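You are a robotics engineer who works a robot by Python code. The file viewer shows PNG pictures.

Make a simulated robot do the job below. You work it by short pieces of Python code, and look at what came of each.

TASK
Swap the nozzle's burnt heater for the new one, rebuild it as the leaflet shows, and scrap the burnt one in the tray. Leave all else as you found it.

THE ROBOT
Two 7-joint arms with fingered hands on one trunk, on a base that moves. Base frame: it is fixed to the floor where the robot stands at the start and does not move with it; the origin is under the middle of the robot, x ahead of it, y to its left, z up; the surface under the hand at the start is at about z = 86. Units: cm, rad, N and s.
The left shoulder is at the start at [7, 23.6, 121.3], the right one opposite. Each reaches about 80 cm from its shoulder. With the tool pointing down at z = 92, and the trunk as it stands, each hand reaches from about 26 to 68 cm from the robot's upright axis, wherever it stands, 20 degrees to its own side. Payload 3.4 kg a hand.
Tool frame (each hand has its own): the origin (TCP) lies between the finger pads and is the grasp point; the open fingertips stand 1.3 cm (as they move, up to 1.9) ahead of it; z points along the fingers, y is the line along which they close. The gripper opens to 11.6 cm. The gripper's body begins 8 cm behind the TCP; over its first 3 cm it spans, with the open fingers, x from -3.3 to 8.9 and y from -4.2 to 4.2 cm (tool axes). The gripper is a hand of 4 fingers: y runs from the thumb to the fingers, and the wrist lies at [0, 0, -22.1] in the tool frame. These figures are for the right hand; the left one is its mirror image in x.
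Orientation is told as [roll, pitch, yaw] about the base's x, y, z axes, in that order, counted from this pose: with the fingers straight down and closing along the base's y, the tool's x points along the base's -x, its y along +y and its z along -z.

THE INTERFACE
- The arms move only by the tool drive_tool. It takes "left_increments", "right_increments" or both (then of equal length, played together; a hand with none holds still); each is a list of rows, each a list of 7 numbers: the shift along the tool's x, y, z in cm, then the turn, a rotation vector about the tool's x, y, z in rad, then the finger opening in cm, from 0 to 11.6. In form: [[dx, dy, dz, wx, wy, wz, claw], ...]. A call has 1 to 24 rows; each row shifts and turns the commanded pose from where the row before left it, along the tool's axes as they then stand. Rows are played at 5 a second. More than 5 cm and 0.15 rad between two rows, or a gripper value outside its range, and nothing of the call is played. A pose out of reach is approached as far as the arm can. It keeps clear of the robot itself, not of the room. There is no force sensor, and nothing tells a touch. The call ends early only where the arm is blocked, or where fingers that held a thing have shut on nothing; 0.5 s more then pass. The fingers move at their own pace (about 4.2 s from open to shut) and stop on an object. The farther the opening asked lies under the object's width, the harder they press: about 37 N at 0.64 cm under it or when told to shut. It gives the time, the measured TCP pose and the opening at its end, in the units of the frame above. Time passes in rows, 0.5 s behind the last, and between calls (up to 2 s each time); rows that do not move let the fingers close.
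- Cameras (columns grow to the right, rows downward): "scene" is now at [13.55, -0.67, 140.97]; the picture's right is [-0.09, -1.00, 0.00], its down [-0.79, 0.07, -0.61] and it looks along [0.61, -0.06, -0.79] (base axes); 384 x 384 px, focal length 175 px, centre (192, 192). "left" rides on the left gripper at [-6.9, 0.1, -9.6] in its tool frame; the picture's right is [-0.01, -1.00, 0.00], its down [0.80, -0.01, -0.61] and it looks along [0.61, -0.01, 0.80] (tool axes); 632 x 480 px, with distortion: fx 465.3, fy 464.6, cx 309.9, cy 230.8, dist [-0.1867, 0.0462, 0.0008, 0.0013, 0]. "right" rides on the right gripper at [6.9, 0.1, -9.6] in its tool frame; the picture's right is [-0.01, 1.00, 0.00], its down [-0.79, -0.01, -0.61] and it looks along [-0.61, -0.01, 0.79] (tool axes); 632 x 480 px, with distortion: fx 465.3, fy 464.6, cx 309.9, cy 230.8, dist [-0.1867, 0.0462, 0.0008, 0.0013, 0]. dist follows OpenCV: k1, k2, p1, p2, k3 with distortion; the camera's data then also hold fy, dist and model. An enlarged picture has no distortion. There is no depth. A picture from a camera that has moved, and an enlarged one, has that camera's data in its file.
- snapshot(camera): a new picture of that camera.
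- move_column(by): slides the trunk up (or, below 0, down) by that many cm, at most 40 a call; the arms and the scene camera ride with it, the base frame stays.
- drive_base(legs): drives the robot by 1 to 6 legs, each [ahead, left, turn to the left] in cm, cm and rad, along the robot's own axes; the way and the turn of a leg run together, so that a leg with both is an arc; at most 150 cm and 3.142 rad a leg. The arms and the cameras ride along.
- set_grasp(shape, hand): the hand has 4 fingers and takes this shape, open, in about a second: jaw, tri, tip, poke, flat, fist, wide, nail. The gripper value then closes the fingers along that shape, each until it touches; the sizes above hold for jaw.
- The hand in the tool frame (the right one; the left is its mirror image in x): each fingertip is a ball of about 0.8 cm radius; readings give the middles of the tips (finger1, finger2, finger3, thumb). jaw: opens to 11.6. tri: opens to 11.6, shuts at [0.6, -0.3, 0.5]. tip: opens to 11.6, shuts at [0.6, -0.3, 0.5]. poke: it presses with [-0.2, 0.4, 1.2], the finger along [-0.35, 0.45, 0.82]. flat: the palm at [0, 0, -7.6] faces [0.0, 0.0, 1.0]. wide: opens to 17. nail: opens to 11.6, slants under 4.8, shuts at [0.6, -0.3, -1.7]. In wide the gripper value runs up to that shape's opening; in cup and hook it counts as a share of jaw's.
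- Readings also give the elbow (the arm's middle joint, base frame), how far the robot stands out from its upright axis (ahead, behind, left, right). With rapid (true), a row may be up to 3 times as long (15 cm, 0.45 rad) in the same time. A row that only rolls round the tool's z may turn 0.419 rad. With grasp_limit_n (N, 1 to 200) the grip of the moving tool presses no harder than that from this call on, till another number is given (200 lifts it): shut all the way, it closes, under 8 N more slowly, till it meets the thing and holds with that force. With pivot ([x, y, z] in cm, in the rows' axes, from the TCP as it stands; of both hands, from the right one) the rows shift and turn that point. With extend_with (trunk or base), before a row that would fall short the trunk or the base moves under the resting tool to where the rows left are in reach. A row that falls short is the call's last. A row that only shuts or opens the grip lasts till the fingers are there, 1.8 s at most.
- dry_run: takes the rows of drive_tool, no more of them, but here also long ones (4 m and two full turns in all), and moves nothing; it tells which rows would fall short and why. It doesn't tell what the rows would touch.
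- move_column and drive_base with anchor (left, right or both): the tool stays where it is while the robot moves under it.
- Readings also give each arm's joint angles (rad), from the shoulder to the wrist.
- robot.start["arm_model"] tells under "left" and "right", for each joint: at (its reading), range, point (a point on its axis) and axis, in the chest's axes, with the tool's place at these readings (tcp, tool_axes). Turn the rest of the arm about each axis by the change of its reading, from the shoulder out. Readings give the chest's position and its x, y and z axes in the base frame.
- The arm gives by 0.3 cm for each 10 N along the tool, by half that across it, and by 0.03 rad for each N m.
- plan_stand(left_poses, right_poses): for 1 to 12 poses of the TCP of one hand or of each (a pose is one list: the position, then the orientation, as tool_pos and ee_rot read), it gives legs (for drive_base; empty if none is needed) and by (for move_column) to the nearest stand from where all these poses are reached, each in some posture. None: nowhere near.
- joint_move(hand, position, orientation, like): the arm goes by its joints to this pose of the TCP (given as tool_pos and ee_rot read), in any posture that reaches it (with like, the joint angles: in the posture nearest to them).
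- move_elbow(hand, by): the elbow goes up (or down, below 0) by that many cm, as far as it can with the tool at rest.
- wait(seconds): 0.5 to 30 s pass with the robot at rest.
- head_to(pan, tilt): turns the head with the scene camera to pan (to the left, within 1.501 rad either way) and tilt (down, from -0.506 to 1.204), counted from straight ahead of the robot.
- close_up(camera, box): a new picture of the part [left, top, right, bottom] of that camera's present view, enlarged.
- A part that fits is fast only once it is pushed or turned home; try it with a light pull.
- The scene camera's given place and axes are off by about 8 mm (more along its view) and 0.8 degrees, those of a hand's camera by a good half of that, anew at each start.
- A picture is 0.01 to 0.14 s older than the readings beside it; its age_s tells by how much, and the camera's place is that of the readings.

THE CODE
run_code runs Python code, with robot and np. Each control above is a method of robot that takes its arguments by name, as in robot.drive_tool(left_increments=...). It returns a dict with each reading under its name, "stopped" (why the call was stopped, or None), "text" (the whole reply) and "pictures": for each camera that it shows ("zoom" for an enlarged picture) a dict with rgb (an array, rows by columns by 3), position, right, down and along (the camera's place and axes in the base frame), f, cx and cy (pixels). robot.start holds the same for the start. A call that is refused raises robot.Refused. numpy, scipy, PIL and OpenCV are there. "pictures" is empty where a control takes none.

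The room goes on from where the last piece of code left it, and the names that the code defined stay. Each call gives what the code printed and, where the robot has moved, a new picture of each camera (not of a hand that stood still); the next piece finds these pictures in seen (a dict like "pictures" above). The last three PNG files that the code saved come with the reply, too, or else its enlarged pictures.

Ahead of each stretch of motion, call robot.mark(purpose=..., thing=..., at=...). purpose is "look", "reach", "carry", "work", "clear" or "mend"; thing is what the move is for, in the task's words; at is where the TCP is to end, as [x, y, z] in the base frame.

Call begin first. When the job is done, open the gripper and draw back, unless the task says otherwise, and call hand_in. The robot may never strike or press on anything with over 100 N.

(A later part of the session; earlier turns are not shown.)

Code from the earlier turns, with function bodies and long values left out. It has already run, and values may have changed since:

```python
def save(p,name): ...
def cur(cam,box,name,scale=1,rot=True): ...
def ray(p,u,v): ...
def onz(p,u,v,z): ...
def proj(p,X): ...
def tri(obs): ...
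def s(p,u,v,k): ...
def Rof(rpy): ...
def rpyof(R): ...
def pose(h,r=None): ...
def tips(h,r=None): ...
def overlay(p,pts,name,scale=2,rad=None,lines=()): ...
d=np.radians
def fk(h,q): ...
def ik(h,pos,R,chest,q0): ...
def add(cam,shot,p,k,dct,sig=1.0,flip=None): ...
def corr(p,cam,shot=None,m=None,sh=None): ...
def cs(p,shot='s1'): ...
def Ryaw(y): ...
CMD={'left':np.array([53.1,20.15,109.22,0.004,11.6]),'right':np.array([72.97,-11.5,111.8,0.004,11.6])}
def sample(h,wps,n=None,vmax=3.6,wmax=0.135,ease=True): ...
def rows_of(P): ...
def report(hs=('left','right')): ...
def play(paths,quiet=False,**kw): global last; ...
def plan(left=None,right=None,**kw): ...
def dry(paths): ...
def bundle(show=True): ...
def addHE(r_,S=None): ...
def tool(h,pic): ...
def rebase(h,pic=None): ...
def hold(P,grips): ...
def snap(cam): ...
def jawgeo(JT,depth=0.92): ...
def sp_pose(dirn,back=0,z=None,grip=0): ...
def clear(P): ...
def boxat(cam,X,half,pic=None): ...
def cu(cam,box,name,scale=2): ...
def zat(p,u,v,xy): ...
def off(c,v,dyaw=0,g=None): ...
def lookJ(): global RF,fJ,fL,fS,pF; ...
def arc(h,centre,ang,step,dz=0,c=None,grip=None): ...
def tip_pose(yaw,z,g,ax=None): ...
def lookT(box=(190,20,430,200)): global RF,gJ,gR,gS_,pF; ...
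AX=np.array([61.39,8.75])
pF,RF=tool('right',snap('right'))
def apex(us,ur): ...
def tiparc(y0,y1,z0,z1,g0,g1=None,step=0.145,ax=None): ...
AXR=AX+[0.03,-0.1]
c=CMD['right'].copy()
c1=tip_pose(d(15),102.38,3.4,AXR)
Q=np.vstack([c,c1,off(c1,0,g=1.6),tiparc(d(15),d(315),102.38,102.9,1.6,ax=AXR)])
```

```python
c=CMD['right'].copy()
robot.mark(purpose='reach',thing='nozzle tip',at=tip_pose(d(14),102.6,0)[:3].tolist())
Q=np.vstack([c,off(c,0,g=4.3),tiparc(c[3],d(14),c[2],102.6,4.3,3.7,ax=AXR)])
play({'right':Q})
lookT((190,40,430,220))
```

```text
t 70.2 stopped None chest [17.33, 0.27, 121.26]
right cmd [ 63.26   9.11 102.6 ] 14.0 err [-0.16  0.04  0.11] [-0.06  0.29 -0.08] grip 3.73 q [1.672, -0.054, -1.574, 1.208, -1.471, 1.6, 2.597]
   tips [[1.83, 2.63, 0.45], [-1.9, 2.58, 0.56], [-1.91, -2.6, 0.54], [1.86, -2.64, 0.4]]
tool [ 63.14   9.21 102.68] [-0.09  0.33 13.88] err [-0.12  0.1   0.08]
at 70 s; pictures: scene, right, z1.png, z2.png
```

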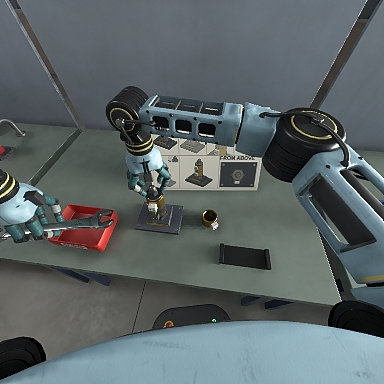

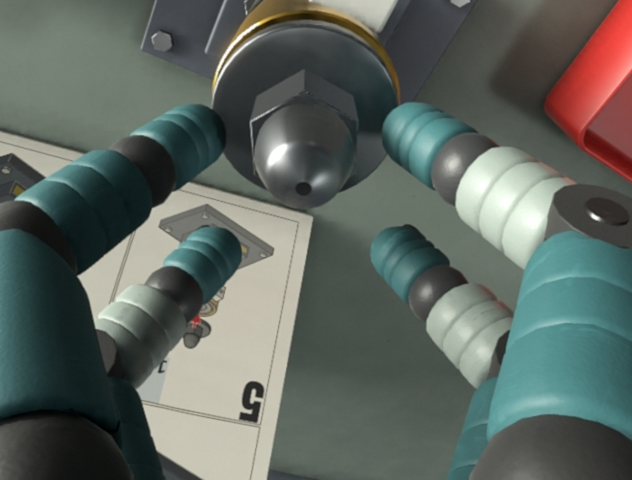

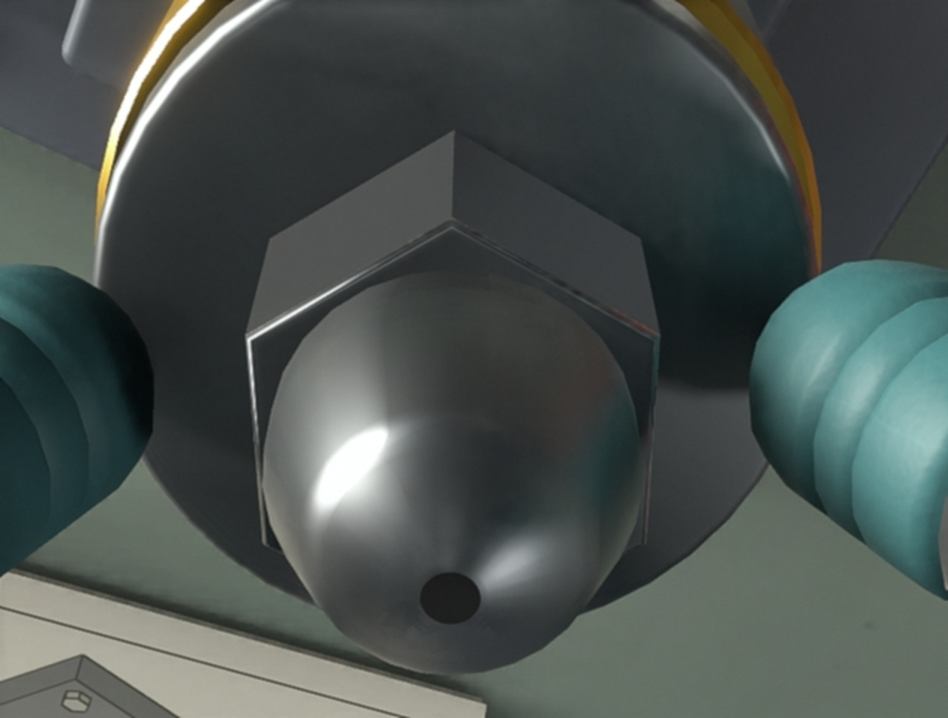

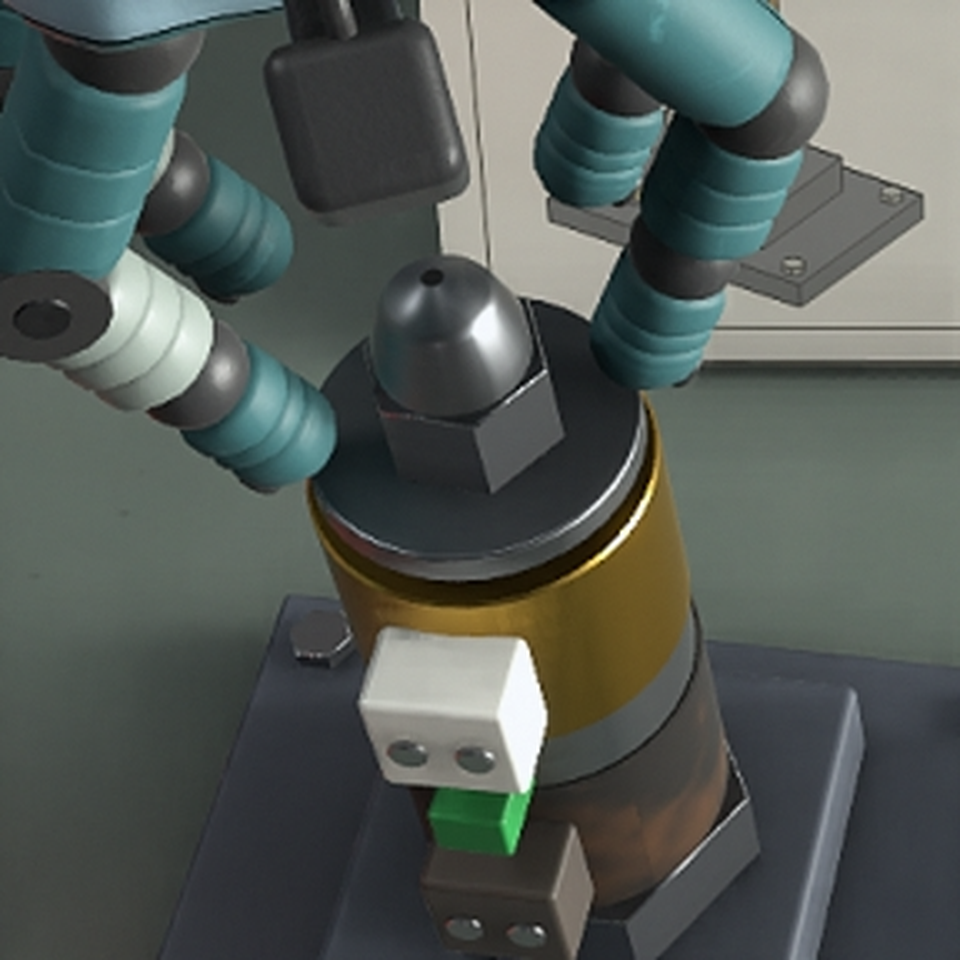

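```python
c=CMD['right'].copy()
robot.mark(purpose='work',thing='nozzle tip',at=tip_pose(d(314),103.2,0)[:3].tolist())
Q=np.vstack([c,off(c,0,g=1.6),tiparc(d(14),d(164),102.6,103.08,1.6,ax=AXR)])
play({'right':Q})
lookT((190,40,430,220))
lz=cu('left',[330,380,460,480],'z3.png',1.2)
```

```text
t 75.5 stopped None chest [17.63, 0.3, 121.2]
right cmd [ 59.59   9.17 103.08] 164.0 err [ 0.17  0.04 -0.34] [ 0.4  -0.52 -0.36] grip 1.82 q [1.644, -0.014, -1.525, 1.381, -1.504, 1.632, 0.117]
   tips [[1.92, 1.67, 0.42], [-1.96, 0.59, -0.03], [-1.95, -0.56, 0.15], [1.89, -1.76, 0.32]]
tool [ 59.8    9.34 102.78] [  0.35  -0.3  163.67] err [ 0.2   0.17 -0.3 ]
at 75 s; pictures: scene, right, z1.png, z2.png, z3.png
```

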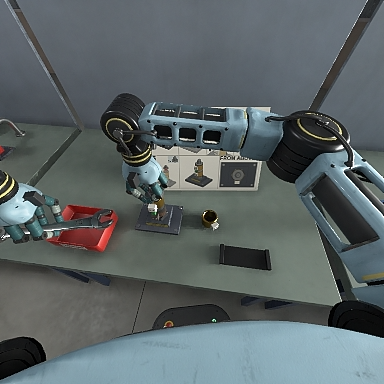

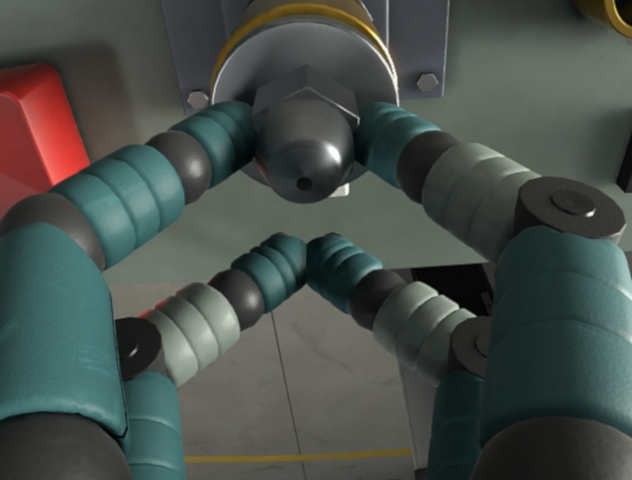

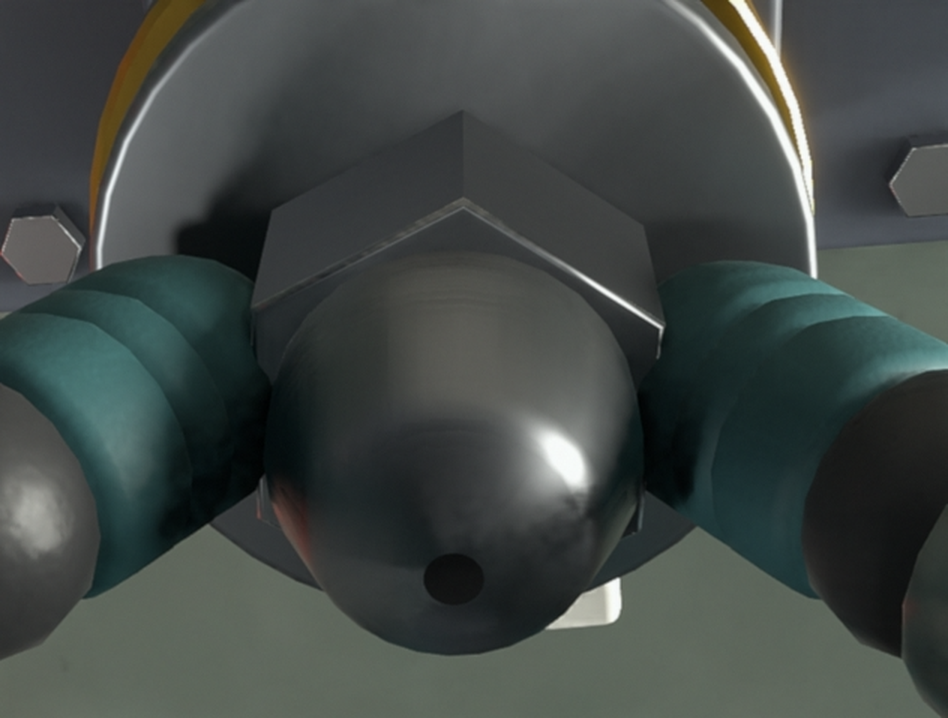

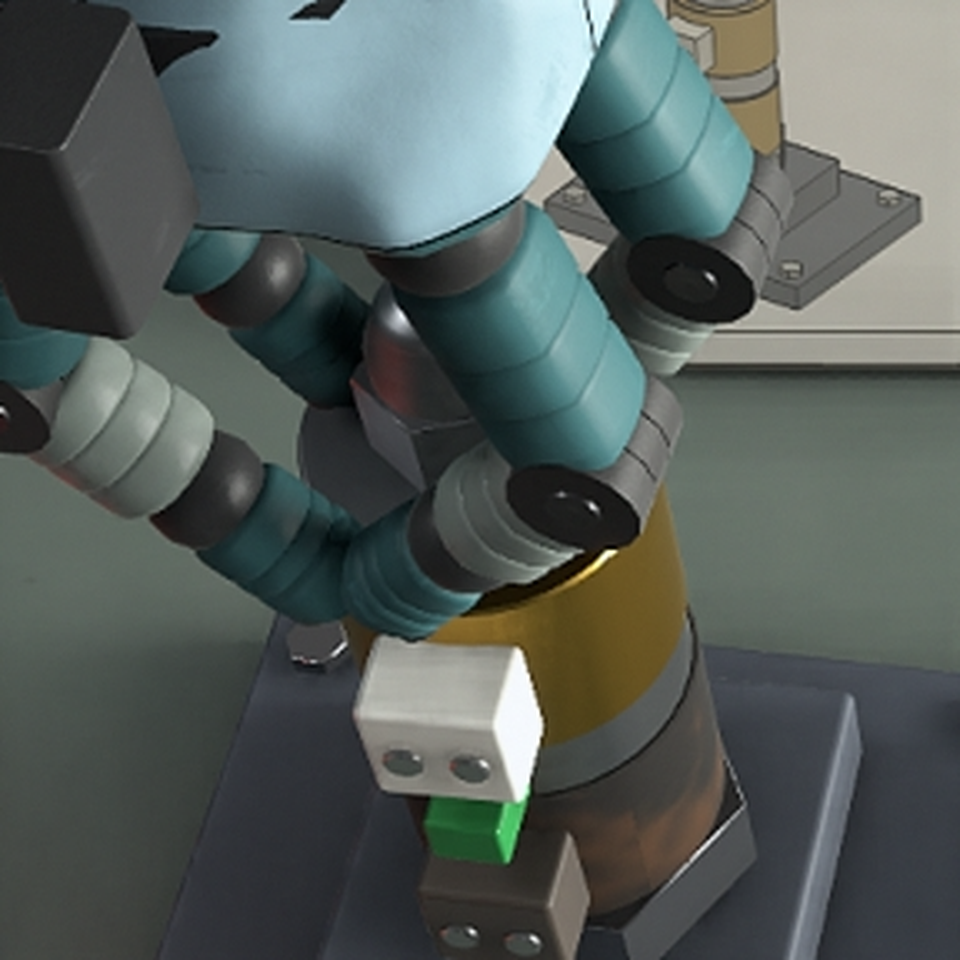

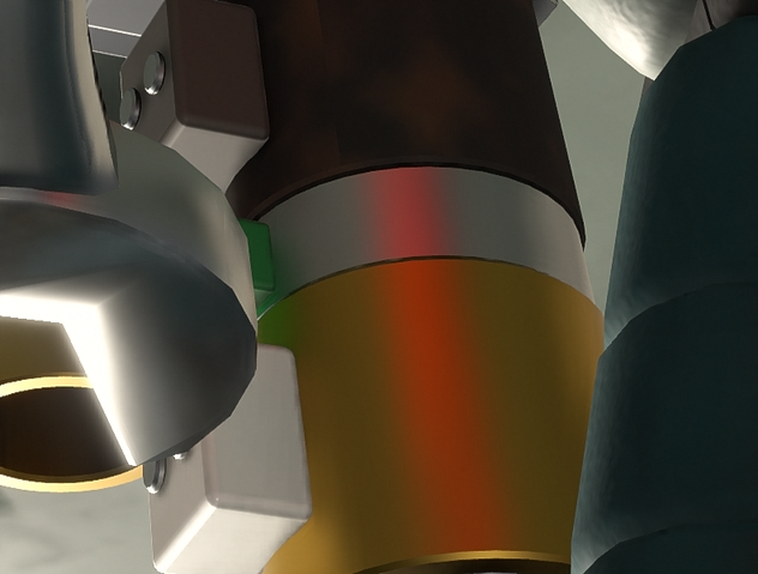

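```python
c=CMD['right'].copy()
play({'right':np.vstack([c,tiparc(d(164),d(314),103.08,103.22,1.6,ax=AXR)])})
lookT((190,40,430,220))
```

```text
t 79.9 stopped None chest [17.41, 0.31, 121.21]
right cmd [ 62.74   7.28 103.22] 314.0 err [0.03 0.14 0.28] [-0.11  0.   -0.47] grip 1.84 q [1.627, 0.019, -1.492, 1.312, -1.538, 1.662, -2.602]
   tips [[1.91, 1.73, 0.47], [-1.88, 0.89, 0.18], [-1.9, -0.88, 0.17], [1.93, -1.75, 0.47]]
tool [ 62.78   7.47 103.34] [ -0.17   0.05 -46.34] err [0.04 0.19 0.12]
at 80 s; pictures: scene, right, z1.png, z2.png
```

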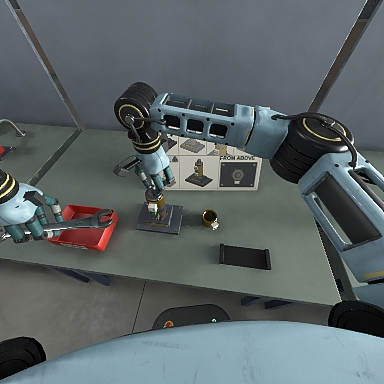

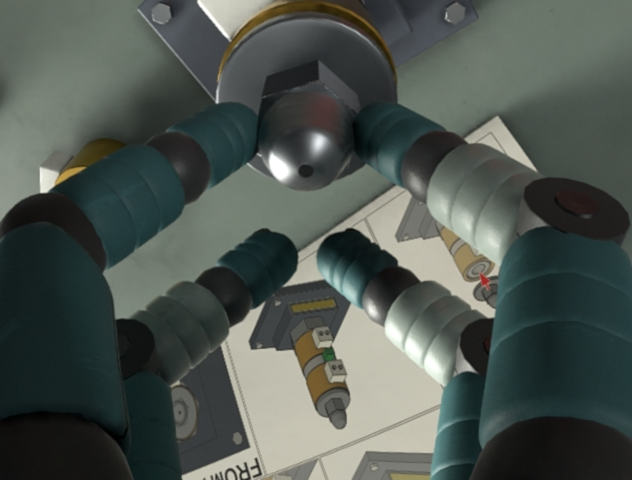

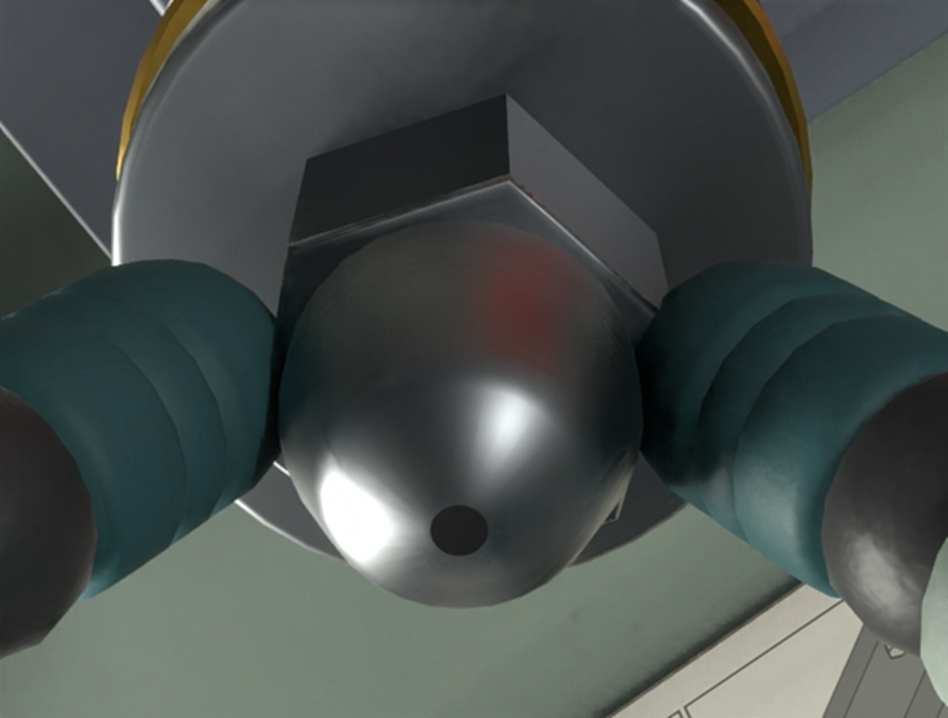

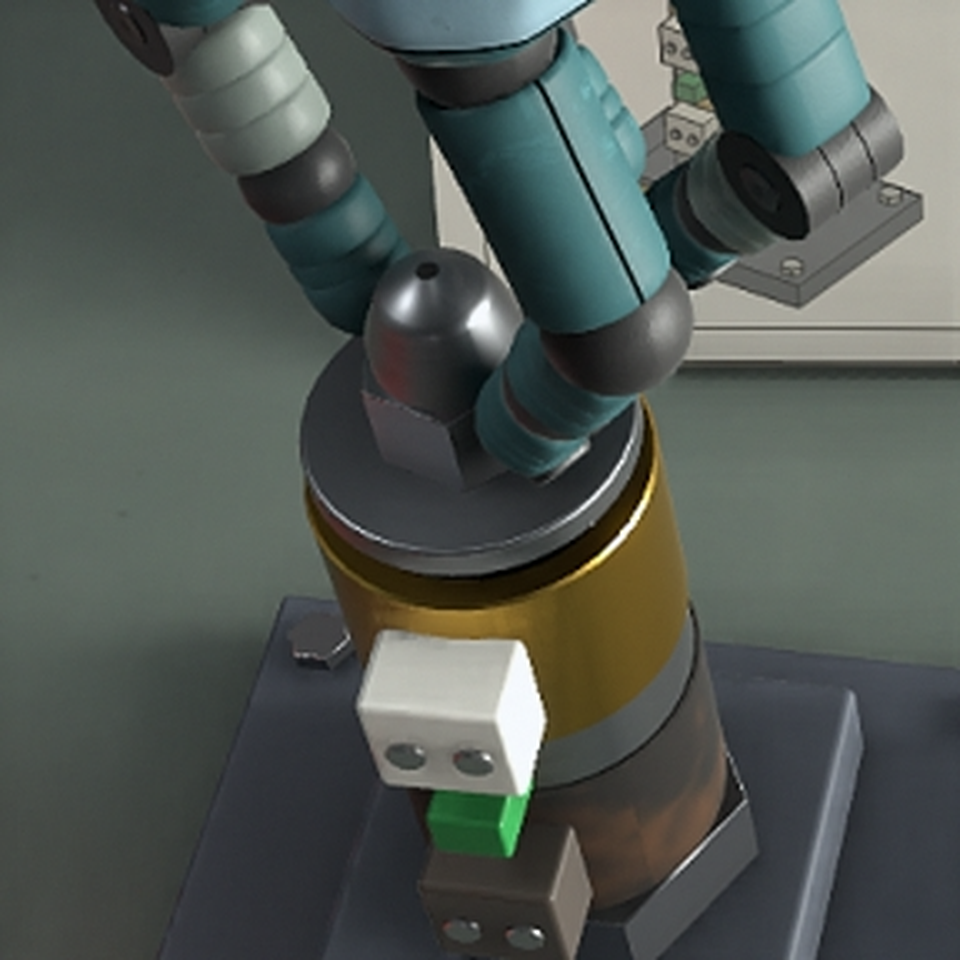

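```python
c=CMD['right'].copy()
robot.mark(purpose='reach',thing='nozzle tip',at=tip_pose(d(2),102.8,0)[:3].tolist())
Q=np.vstack([c,off(c,0,g=4.3),tiparc(c[3],d(2),c[2],102.8,4.3,3.7,ax=AXR)])
play({'right':Q})
lookT((190,40,430,220))
```

```text
t 89.5 stopped None chest [17.48, 0.31, 121.44]
right cmd [ 63.32   8.72 102.8 ] 2.0 err [-0.05  0.02  0.06] [-0.17  0.11 -0.4 ] grip 3.77 q [1.66, -0.037, -1.566, 1.23, -1.489, 1.604, 2.815]
   tips [[1.95, 2.72, 0.5], [-1.9, 2.72, 0.45], [-1.86, -2.69, 0.51], [1.91, -2.71, 0.53]]
tool [ 63.37   8.83 102.88] [-0.19  0.03  1.59] err [0.05 0.11 0.08]
at 90 s; pictures: scene, right, z1.png, z2.png
```

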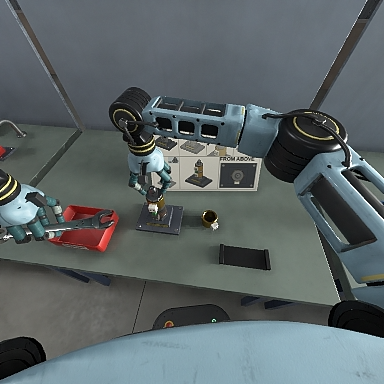

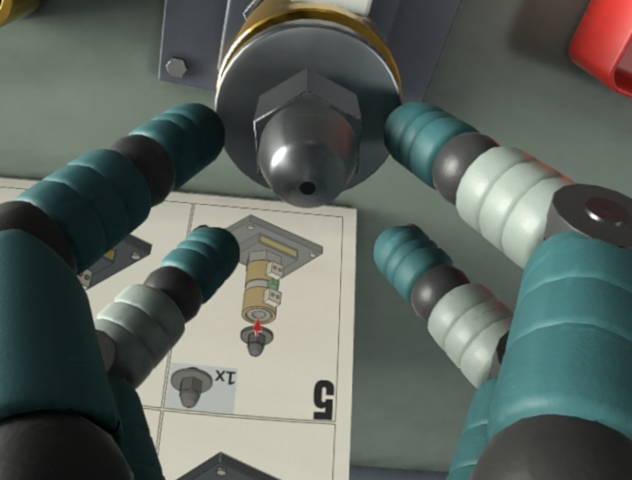

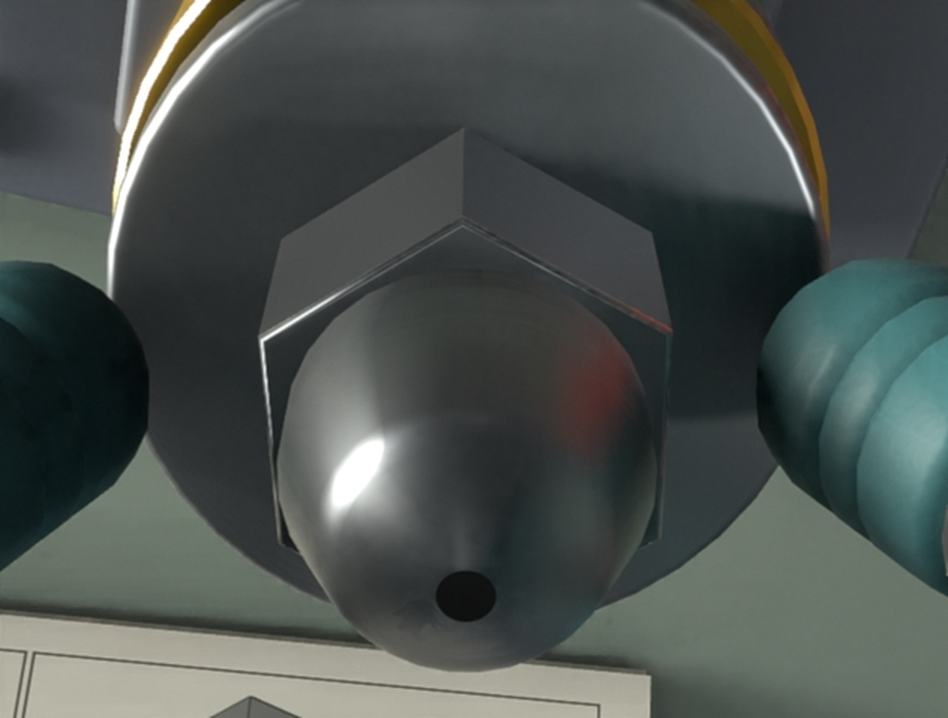

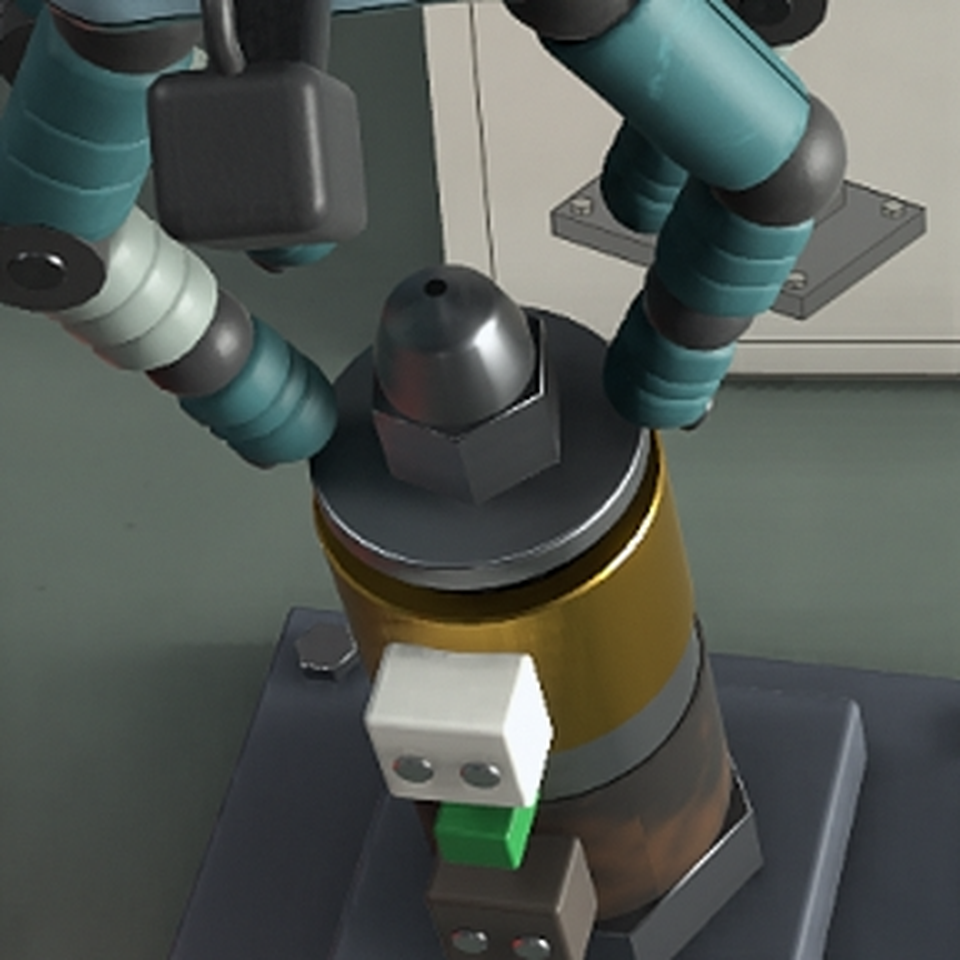

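```python
apex((434,288),(465,596))
c=CMD['right'].copy();tip_rest=(pF.copy(),RF.copy(),gR,gJ,gS_)
robot.mark(purpose='work',thing='nozzle tip',at=tip_pose(d(50),103.4,0)[:3].tolist())
AXR=AX+[0.02,-0.06]
Q=np.vstack([c,off(c,0,g=1.3),tiparc(d(2),d(50),102.8,103.3,1.3,ax=AXR)])
play({'right':Q})
lookT((190,40,430,220))
```

```text
apex [ 61.73   8.85 104.3 ] [0.02 0.02] in tool [ 1.64  0.06 -1.42] z on axis 104.75336547118383
t 91.9 stopped None chest [17.49, 0.27, 121.5]
right cmd [ 62.63  10.15 103.3 ] 50.0 err [-0.06  0.09 -0.24] [ 0.06 -0.52 -0.27] grip 2.0 q [1.651, -0.068, -1.55, 1.222, -1.504, 1.6, 1.998]
   tips [[1.88, 1.73, 0.43], [-1.89, 0.54, -0.16], [-1.9, -0.36, -0.15], [1.86, -1.6, 0.3]]
tool [ 62.71  10.19 102.93] [ 0.03 -0.57 49.95] err [ 0.08  0.05 -0.37]
at 92 s; pictures: scene, right, z1.png, z2.png
```

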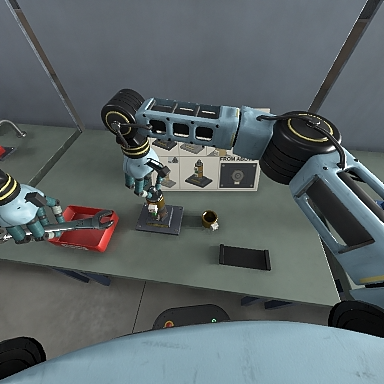

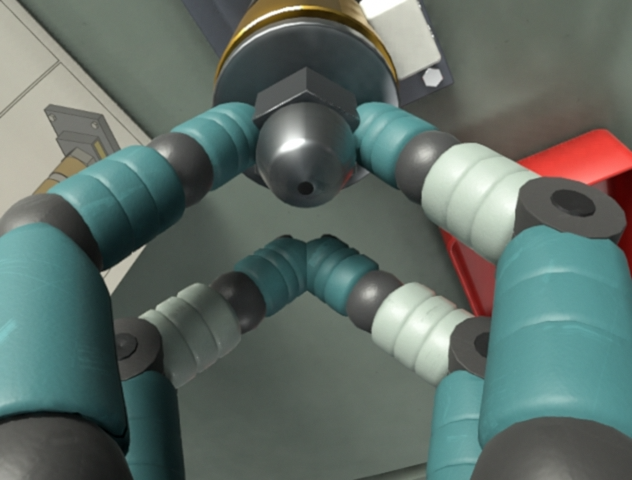

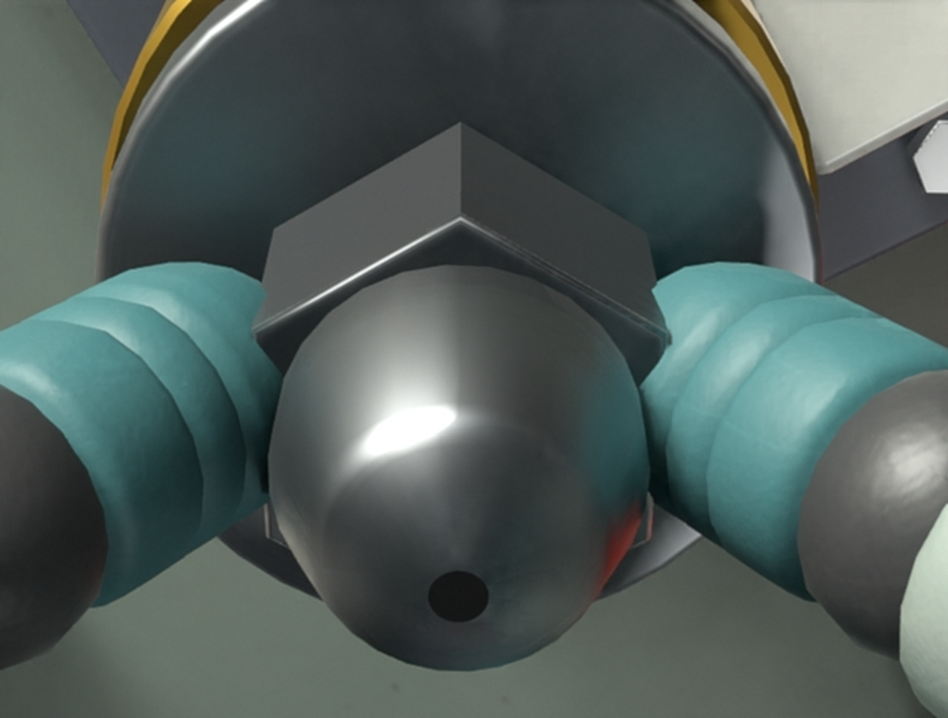

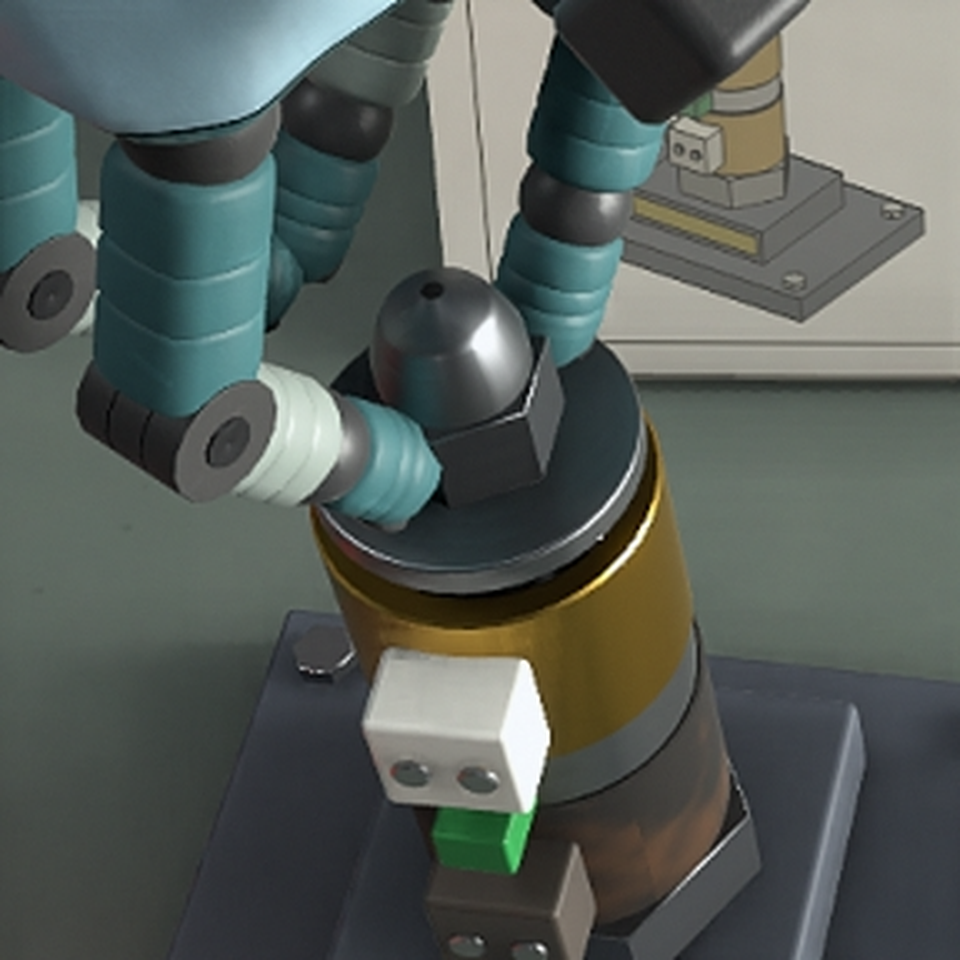

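```python
c=CMD['right'].copy()
play({'right':np.vstack([c,tiparc(d(50),d(150),103.3,103.36,1.3,ax=AXR)])})
lookT((190,40,430,220))
```

```text
t 94.9 stopped None chest [17.65, 0.23, 121.57]
right cmd [ 59.76   9.64 103.36] 150.0 err [ 0.09 -0.02 -0.45] [ 0.   -0.46 -0.4 ] grip 1.98 q [1.634, -0.024, -1.522, 1.361, -1.515, 1.623, 0.354]
   tips [[1.88, 1.73, 0.43], [-1.89, 0.54, -0.16], [-1.9, -0.36, -0.15], [1.86, -1.6, 0.3]]
tool [ 59.93   9.75 102.96] [ -0.08  -0.53 149.57] err [ 0.16  0.11 -0.4 ]
at 95 s; pictures: scene, right, z1.png, z2.png
```

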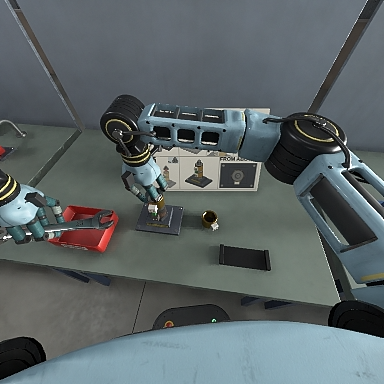

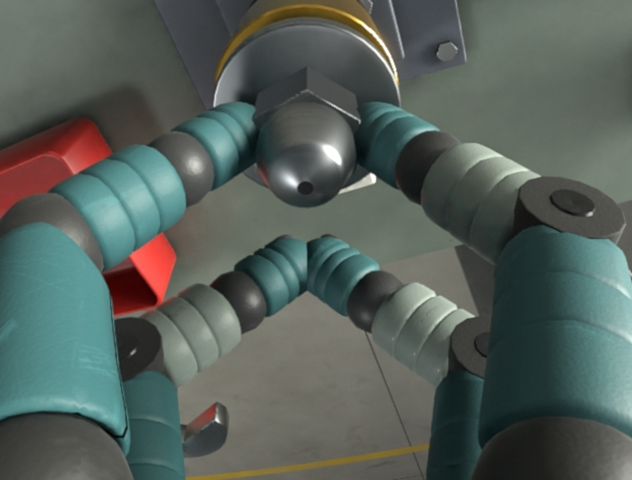

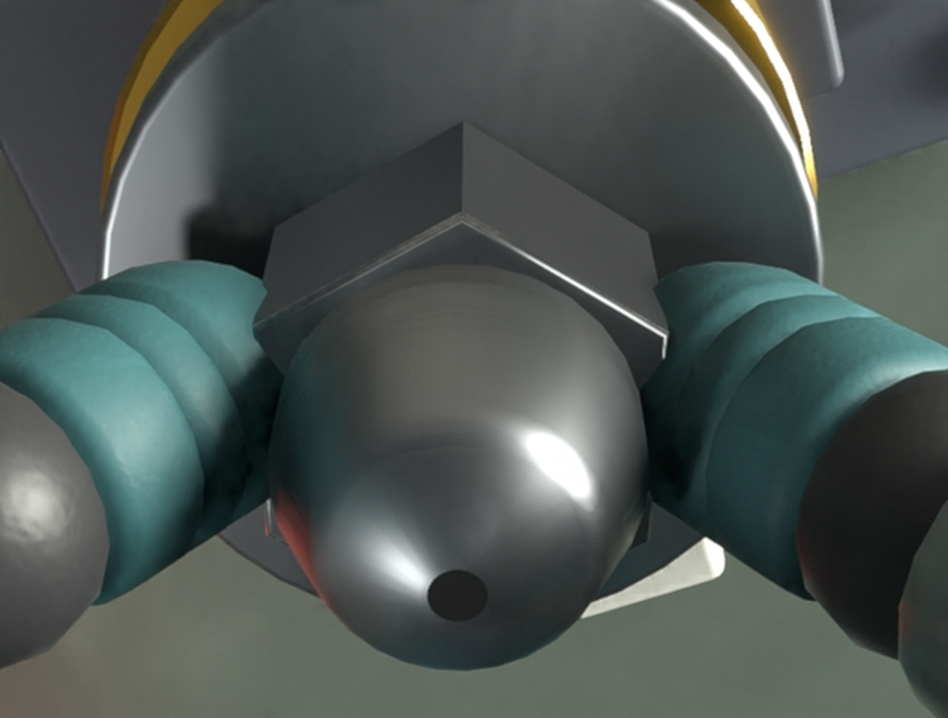

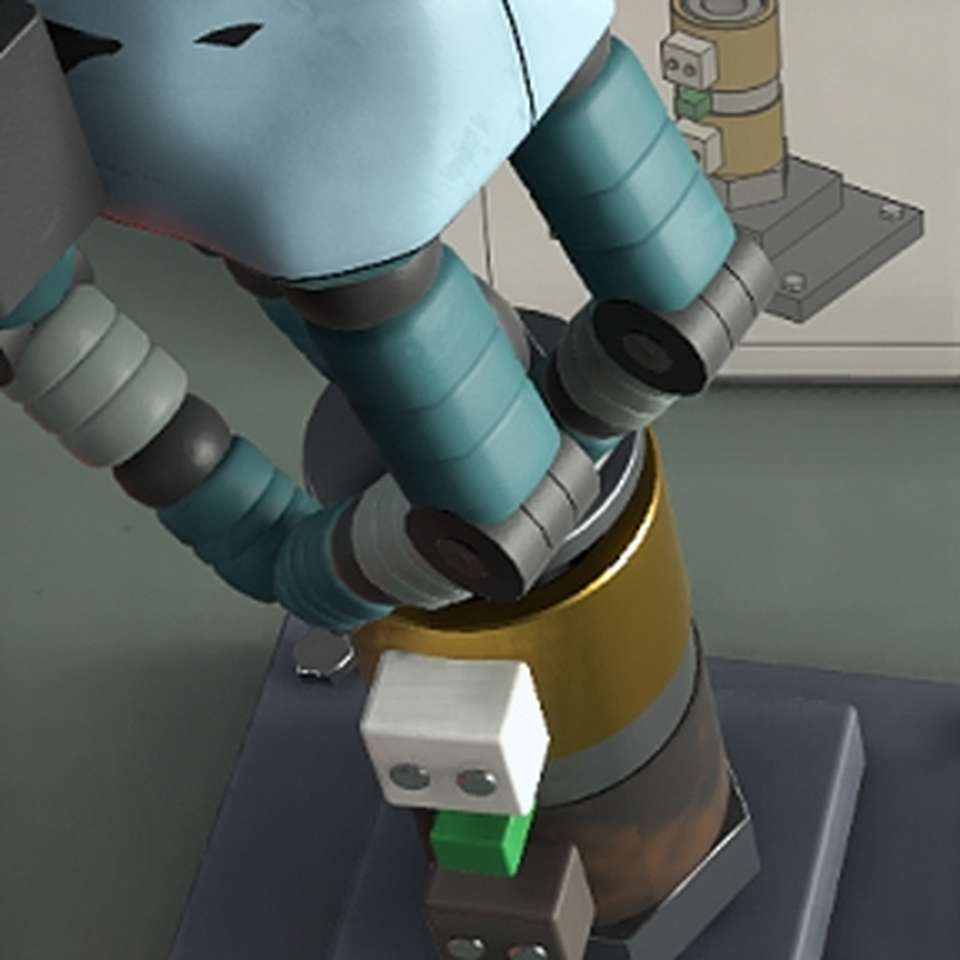

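```python
for y1,z1_ in ((235,103.40),(320,103.45)):
    c=CMD['right'].copy()
    play({'right':np.vstack([c,tiparc(c[3],d(y1),c[2],z1_,1.3,ax=AXR)])})
    lookT((190,40,430,220))
    if pF[2]-CMD['right'][2]>-0.12: break
```

```text
t 97.6 stopped None chest [17.79, 0.38, 121.55]
right cmd [ 60.32   7.13 103.4 ] 235.0 err [ 0.16  0.24 -0.35] [-0.06 -0.57 -0.19] grip 1.97 q [1.621, 0.058, -1.506, 1.436, -1.527, 1.649, -1.14]
   tips [[1.88, 1.73, 0.43], [-1.89, 0.54, -0.16], [-1.9, -0.36, -0.15], [1.86, -1.6, 0.3]]
tool [ 60.55   7.46 103.1 ] [  -0.14   -0.51 -125.24] err [ 0.23  0.32 -0.3 ]
t 100.4 stopped None chest [17.58, 0.31, 121.43]
right cmd [ 62.87   7.47 103.45] 320.0 err [ 0.    0.18 -0.21] [-0.34 -0.63  0.01] grip 1.96 q [1.62, 0.012, -1.503, 1.309, -1.55, 1.656, -2.71]
   tips [[1.92, 1.67, 0.36], [-1.89, 0.54, -0.16], [-1.9, -0.36, -0.15], [1.86, -1.6, 0.3]]
tool [ 62.76   7.75 103.23] [ -0.47  -0.64 -39.95] err [-0.1   0.28 -0.22]
at 100 s; pictures: scene, right, z1.png, z2.png
```

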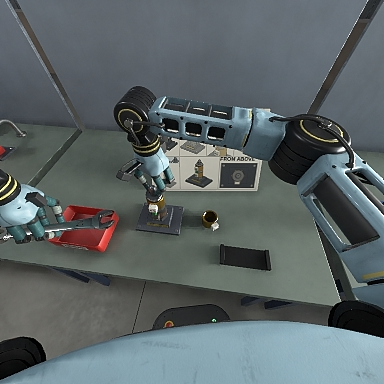

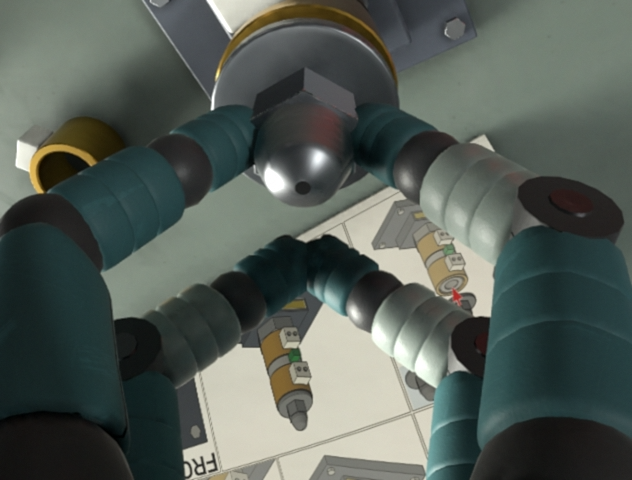

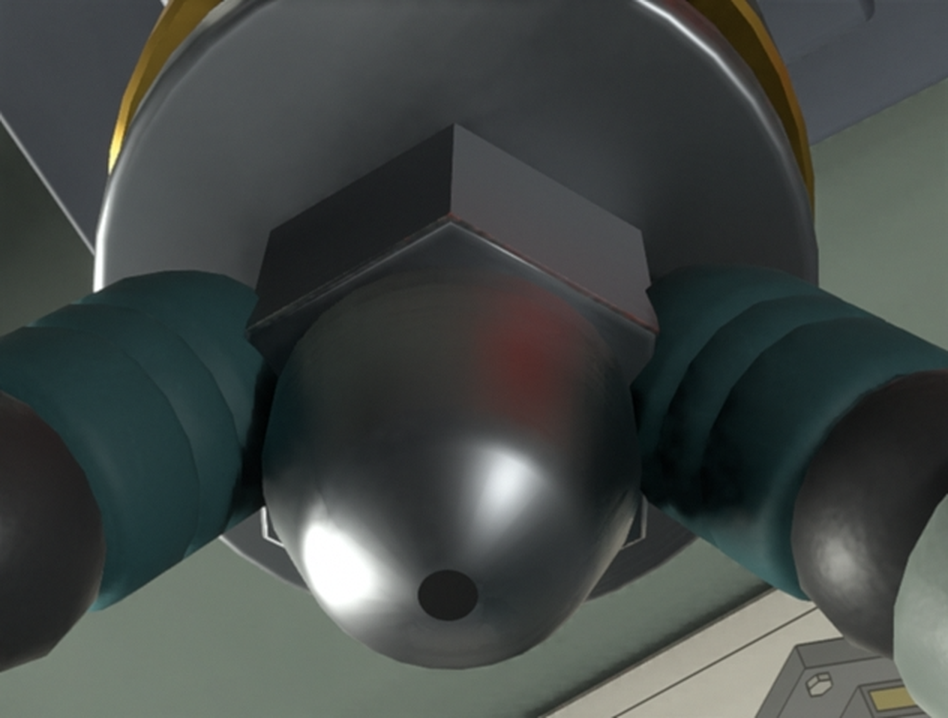

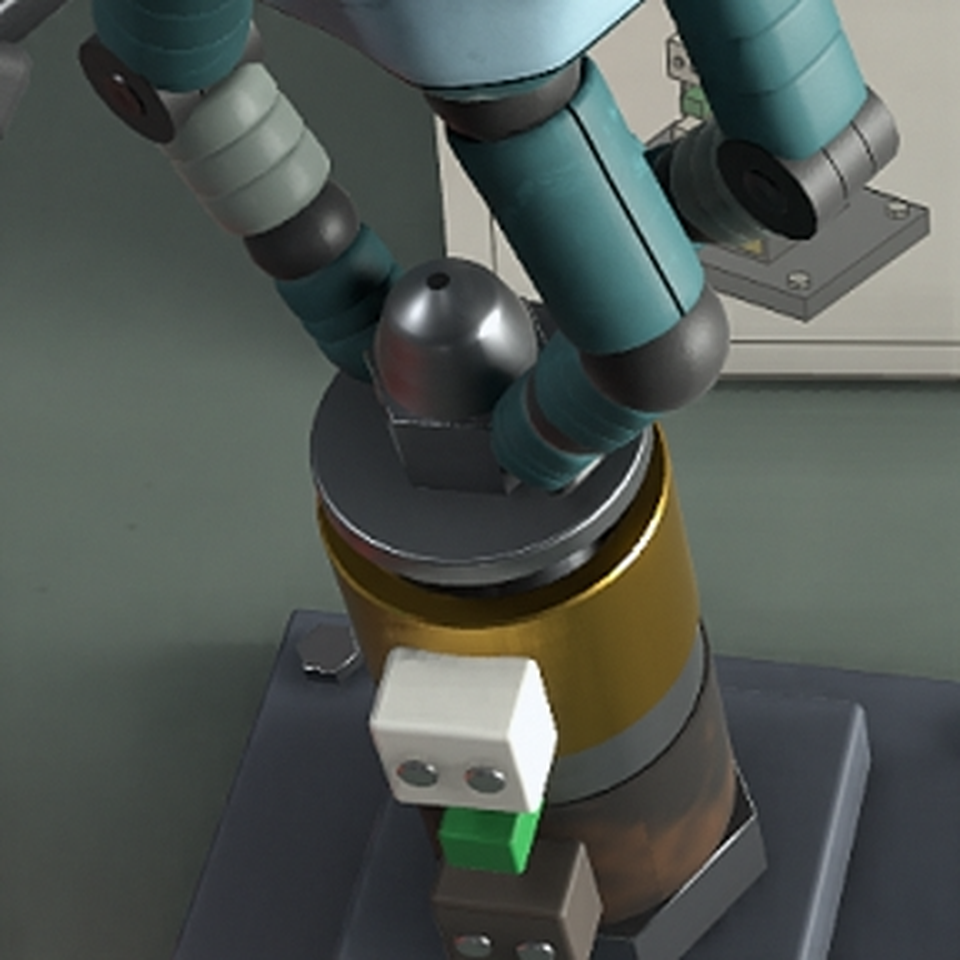

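```python
c=CMD['right'].copy()
robot.mark(purpose='reach',thing='nozzle tip',at=tip_pose(d(20),103.02,0)[:3].tolist())
Q=np.vstack([c,off(c,0,g=4.3),tiparc(c[3],d(20),c[2],103.02,4.3,3.7,ax=AXR)])
play({'right':Q})
lookT((190,40,430,220))
```

```text
t 110.3 stopped None chest [17.42, 0.32, 121.26]
right cmd [ 63.2    9.34 103.02] 20.0 err [0.12 0.14 0.02] [ 0.06  0.23 -0.06] grip 3.78 q [1.667, -0.063, -1.56, 1.197, -1.48, 1.607, 2.491]
   tips [[1.95, 2.7, 0.5], [-1.85, 2.67, 0.51], [-1.94, -2.72, 0.38], [1.91, -2.7, 0.5]]
tool [ 63.27   9.45 103.06] [ 0.05  0.27 19.81] err [0.07 0.11 0.04]
at 110 s; pictures: scene, right, z1.png, z2.png
```

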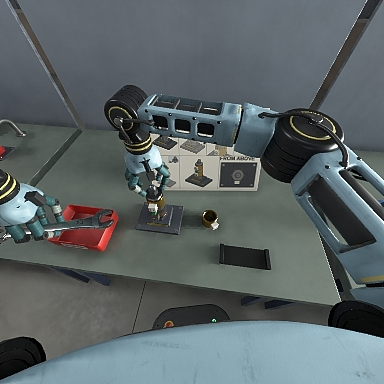

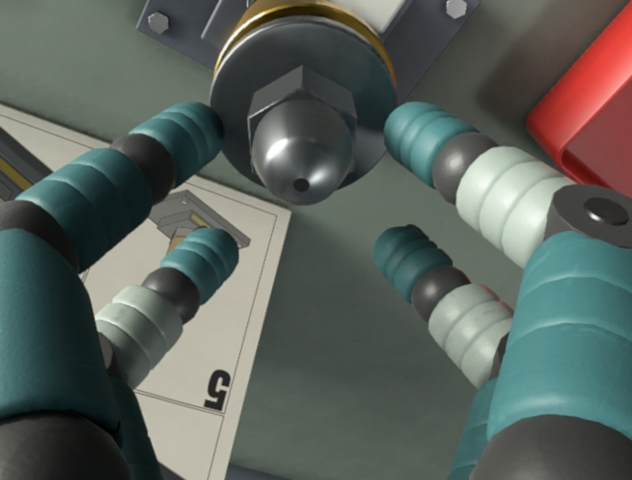

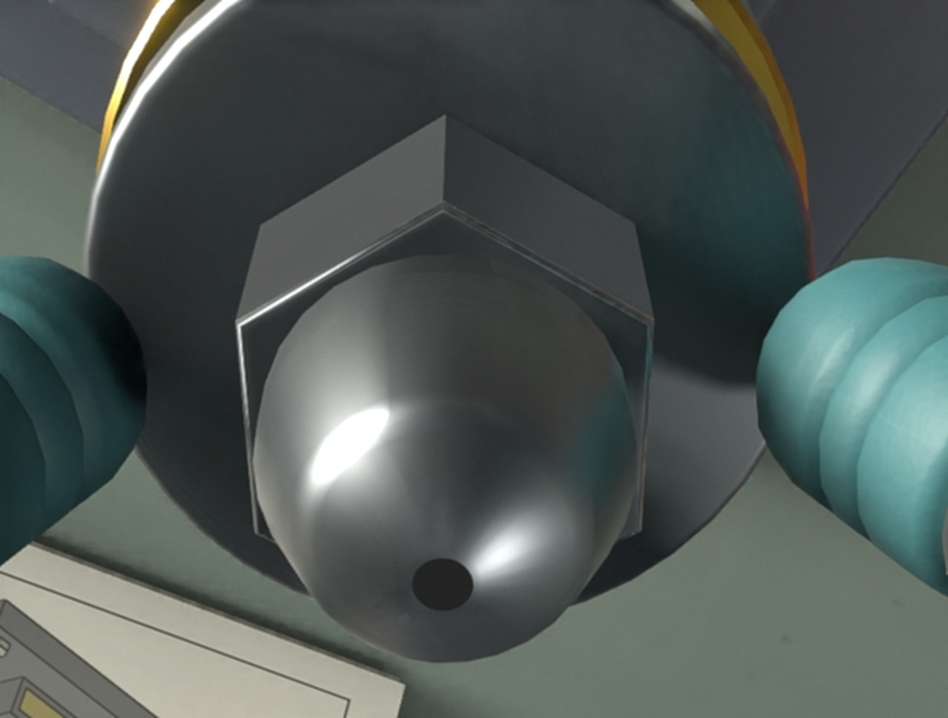

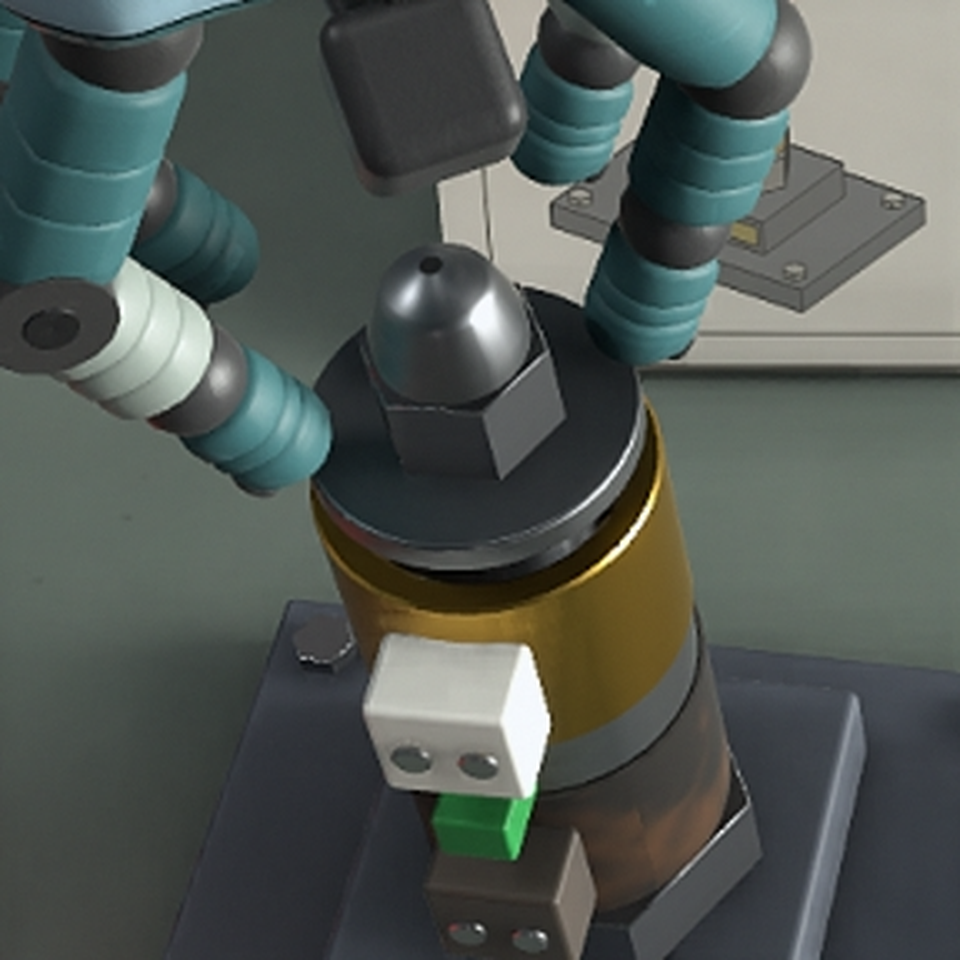

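```python
c=CMD['right'].copy();tip_rest=(pF.copy(),RF.copy(),gR,gJ,gS_)
robot.mark(purpose='work',thing='nozzle tip',at=tip_pose(d(320),103.6,0)[:3].tolist())
first=True
for y1,z1_ in ((120,103.5),(220,103.58),(322,103.66)):
    c=CMD['right'].copy()
    Q=[c]+([off(c,0,g=1.3)] if first else [])+[tiparc(c[3],d(y1),c[2],z1_,1.3,ax=AXR)];first=False
    play({'right':np.vstack(Q)})
    lookT((190,40,430,220))
    if pF[2]-CMD['right'][2]>-0.1 and np.degrees(rpyof(RF))[1]>-0.25: break
```

```text
t 114.2 stopped None chest [17.59, 0.27, 121.19]
right cmd [ 60.46  10.34 103.5 ] 120.0 err [ 0.17  0.02 -0.38] [ 0.23 -0.34 -0.14] grip 1.9 q [1.649, -0.058, -1.529, 1.3, -1.503, 1.625, 0.845]
   tips [[1.87, 1.8, 0.45], [-1.87, 0.39, -0.1], [-1.86, -0.52, -0.07], [1.73, -1.59, 0.39]]
tool [ 60.64  10.47 103.03] [  0.23  -0.29 119.87] err [ 0.18  0.13 -0.47]
t 117.3 stopped None chest [17.35, 0.3, 121.32]
right cmd [ 59.95   7.47 103.58] 220.0 err [0.21 0.06 0.12] [-0.06 -0.4  -0.2 ] grip 1.78 q [1.637, 0.045, -1.497, 1.422, -1.515, 1.658, -0.878]
   tips [[1.87, 1.8, 0.45], [-1.94, 0.47, -0.08], [-1.84, -0.48, -0.03], [1.93, -1.73, 0.41]]
tool [ 60.07   7.55 103.62] [  -0.07   -0.36 -140.21] err [0.12 0.08 0.04]
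t 120.4 stopped None chest [17.36, 0.32, 121.32]
right cmd [ 62.91   7.52 103.66] 322.0 err [0.25 0.07 0.3 ] [-0.29  0.11 -0.33] grip 1.75 q [1.628, 0.003, -1.485, 1.278, -1.538, 1.672, -2.763]
   tips [[1.87, 1.8, 0.45], [-1.94, 0.47, -0.08], [-1.84, -0.48, -0.03], [1.93, -1.73, 0.41]]
tool [ 63.1    7.68 103.95] [ -0.35   0.15 -38.3 ] err [0.2  0.16 0.29]
at 120 s; pictures: scene, right, z1.png, z2.png
```

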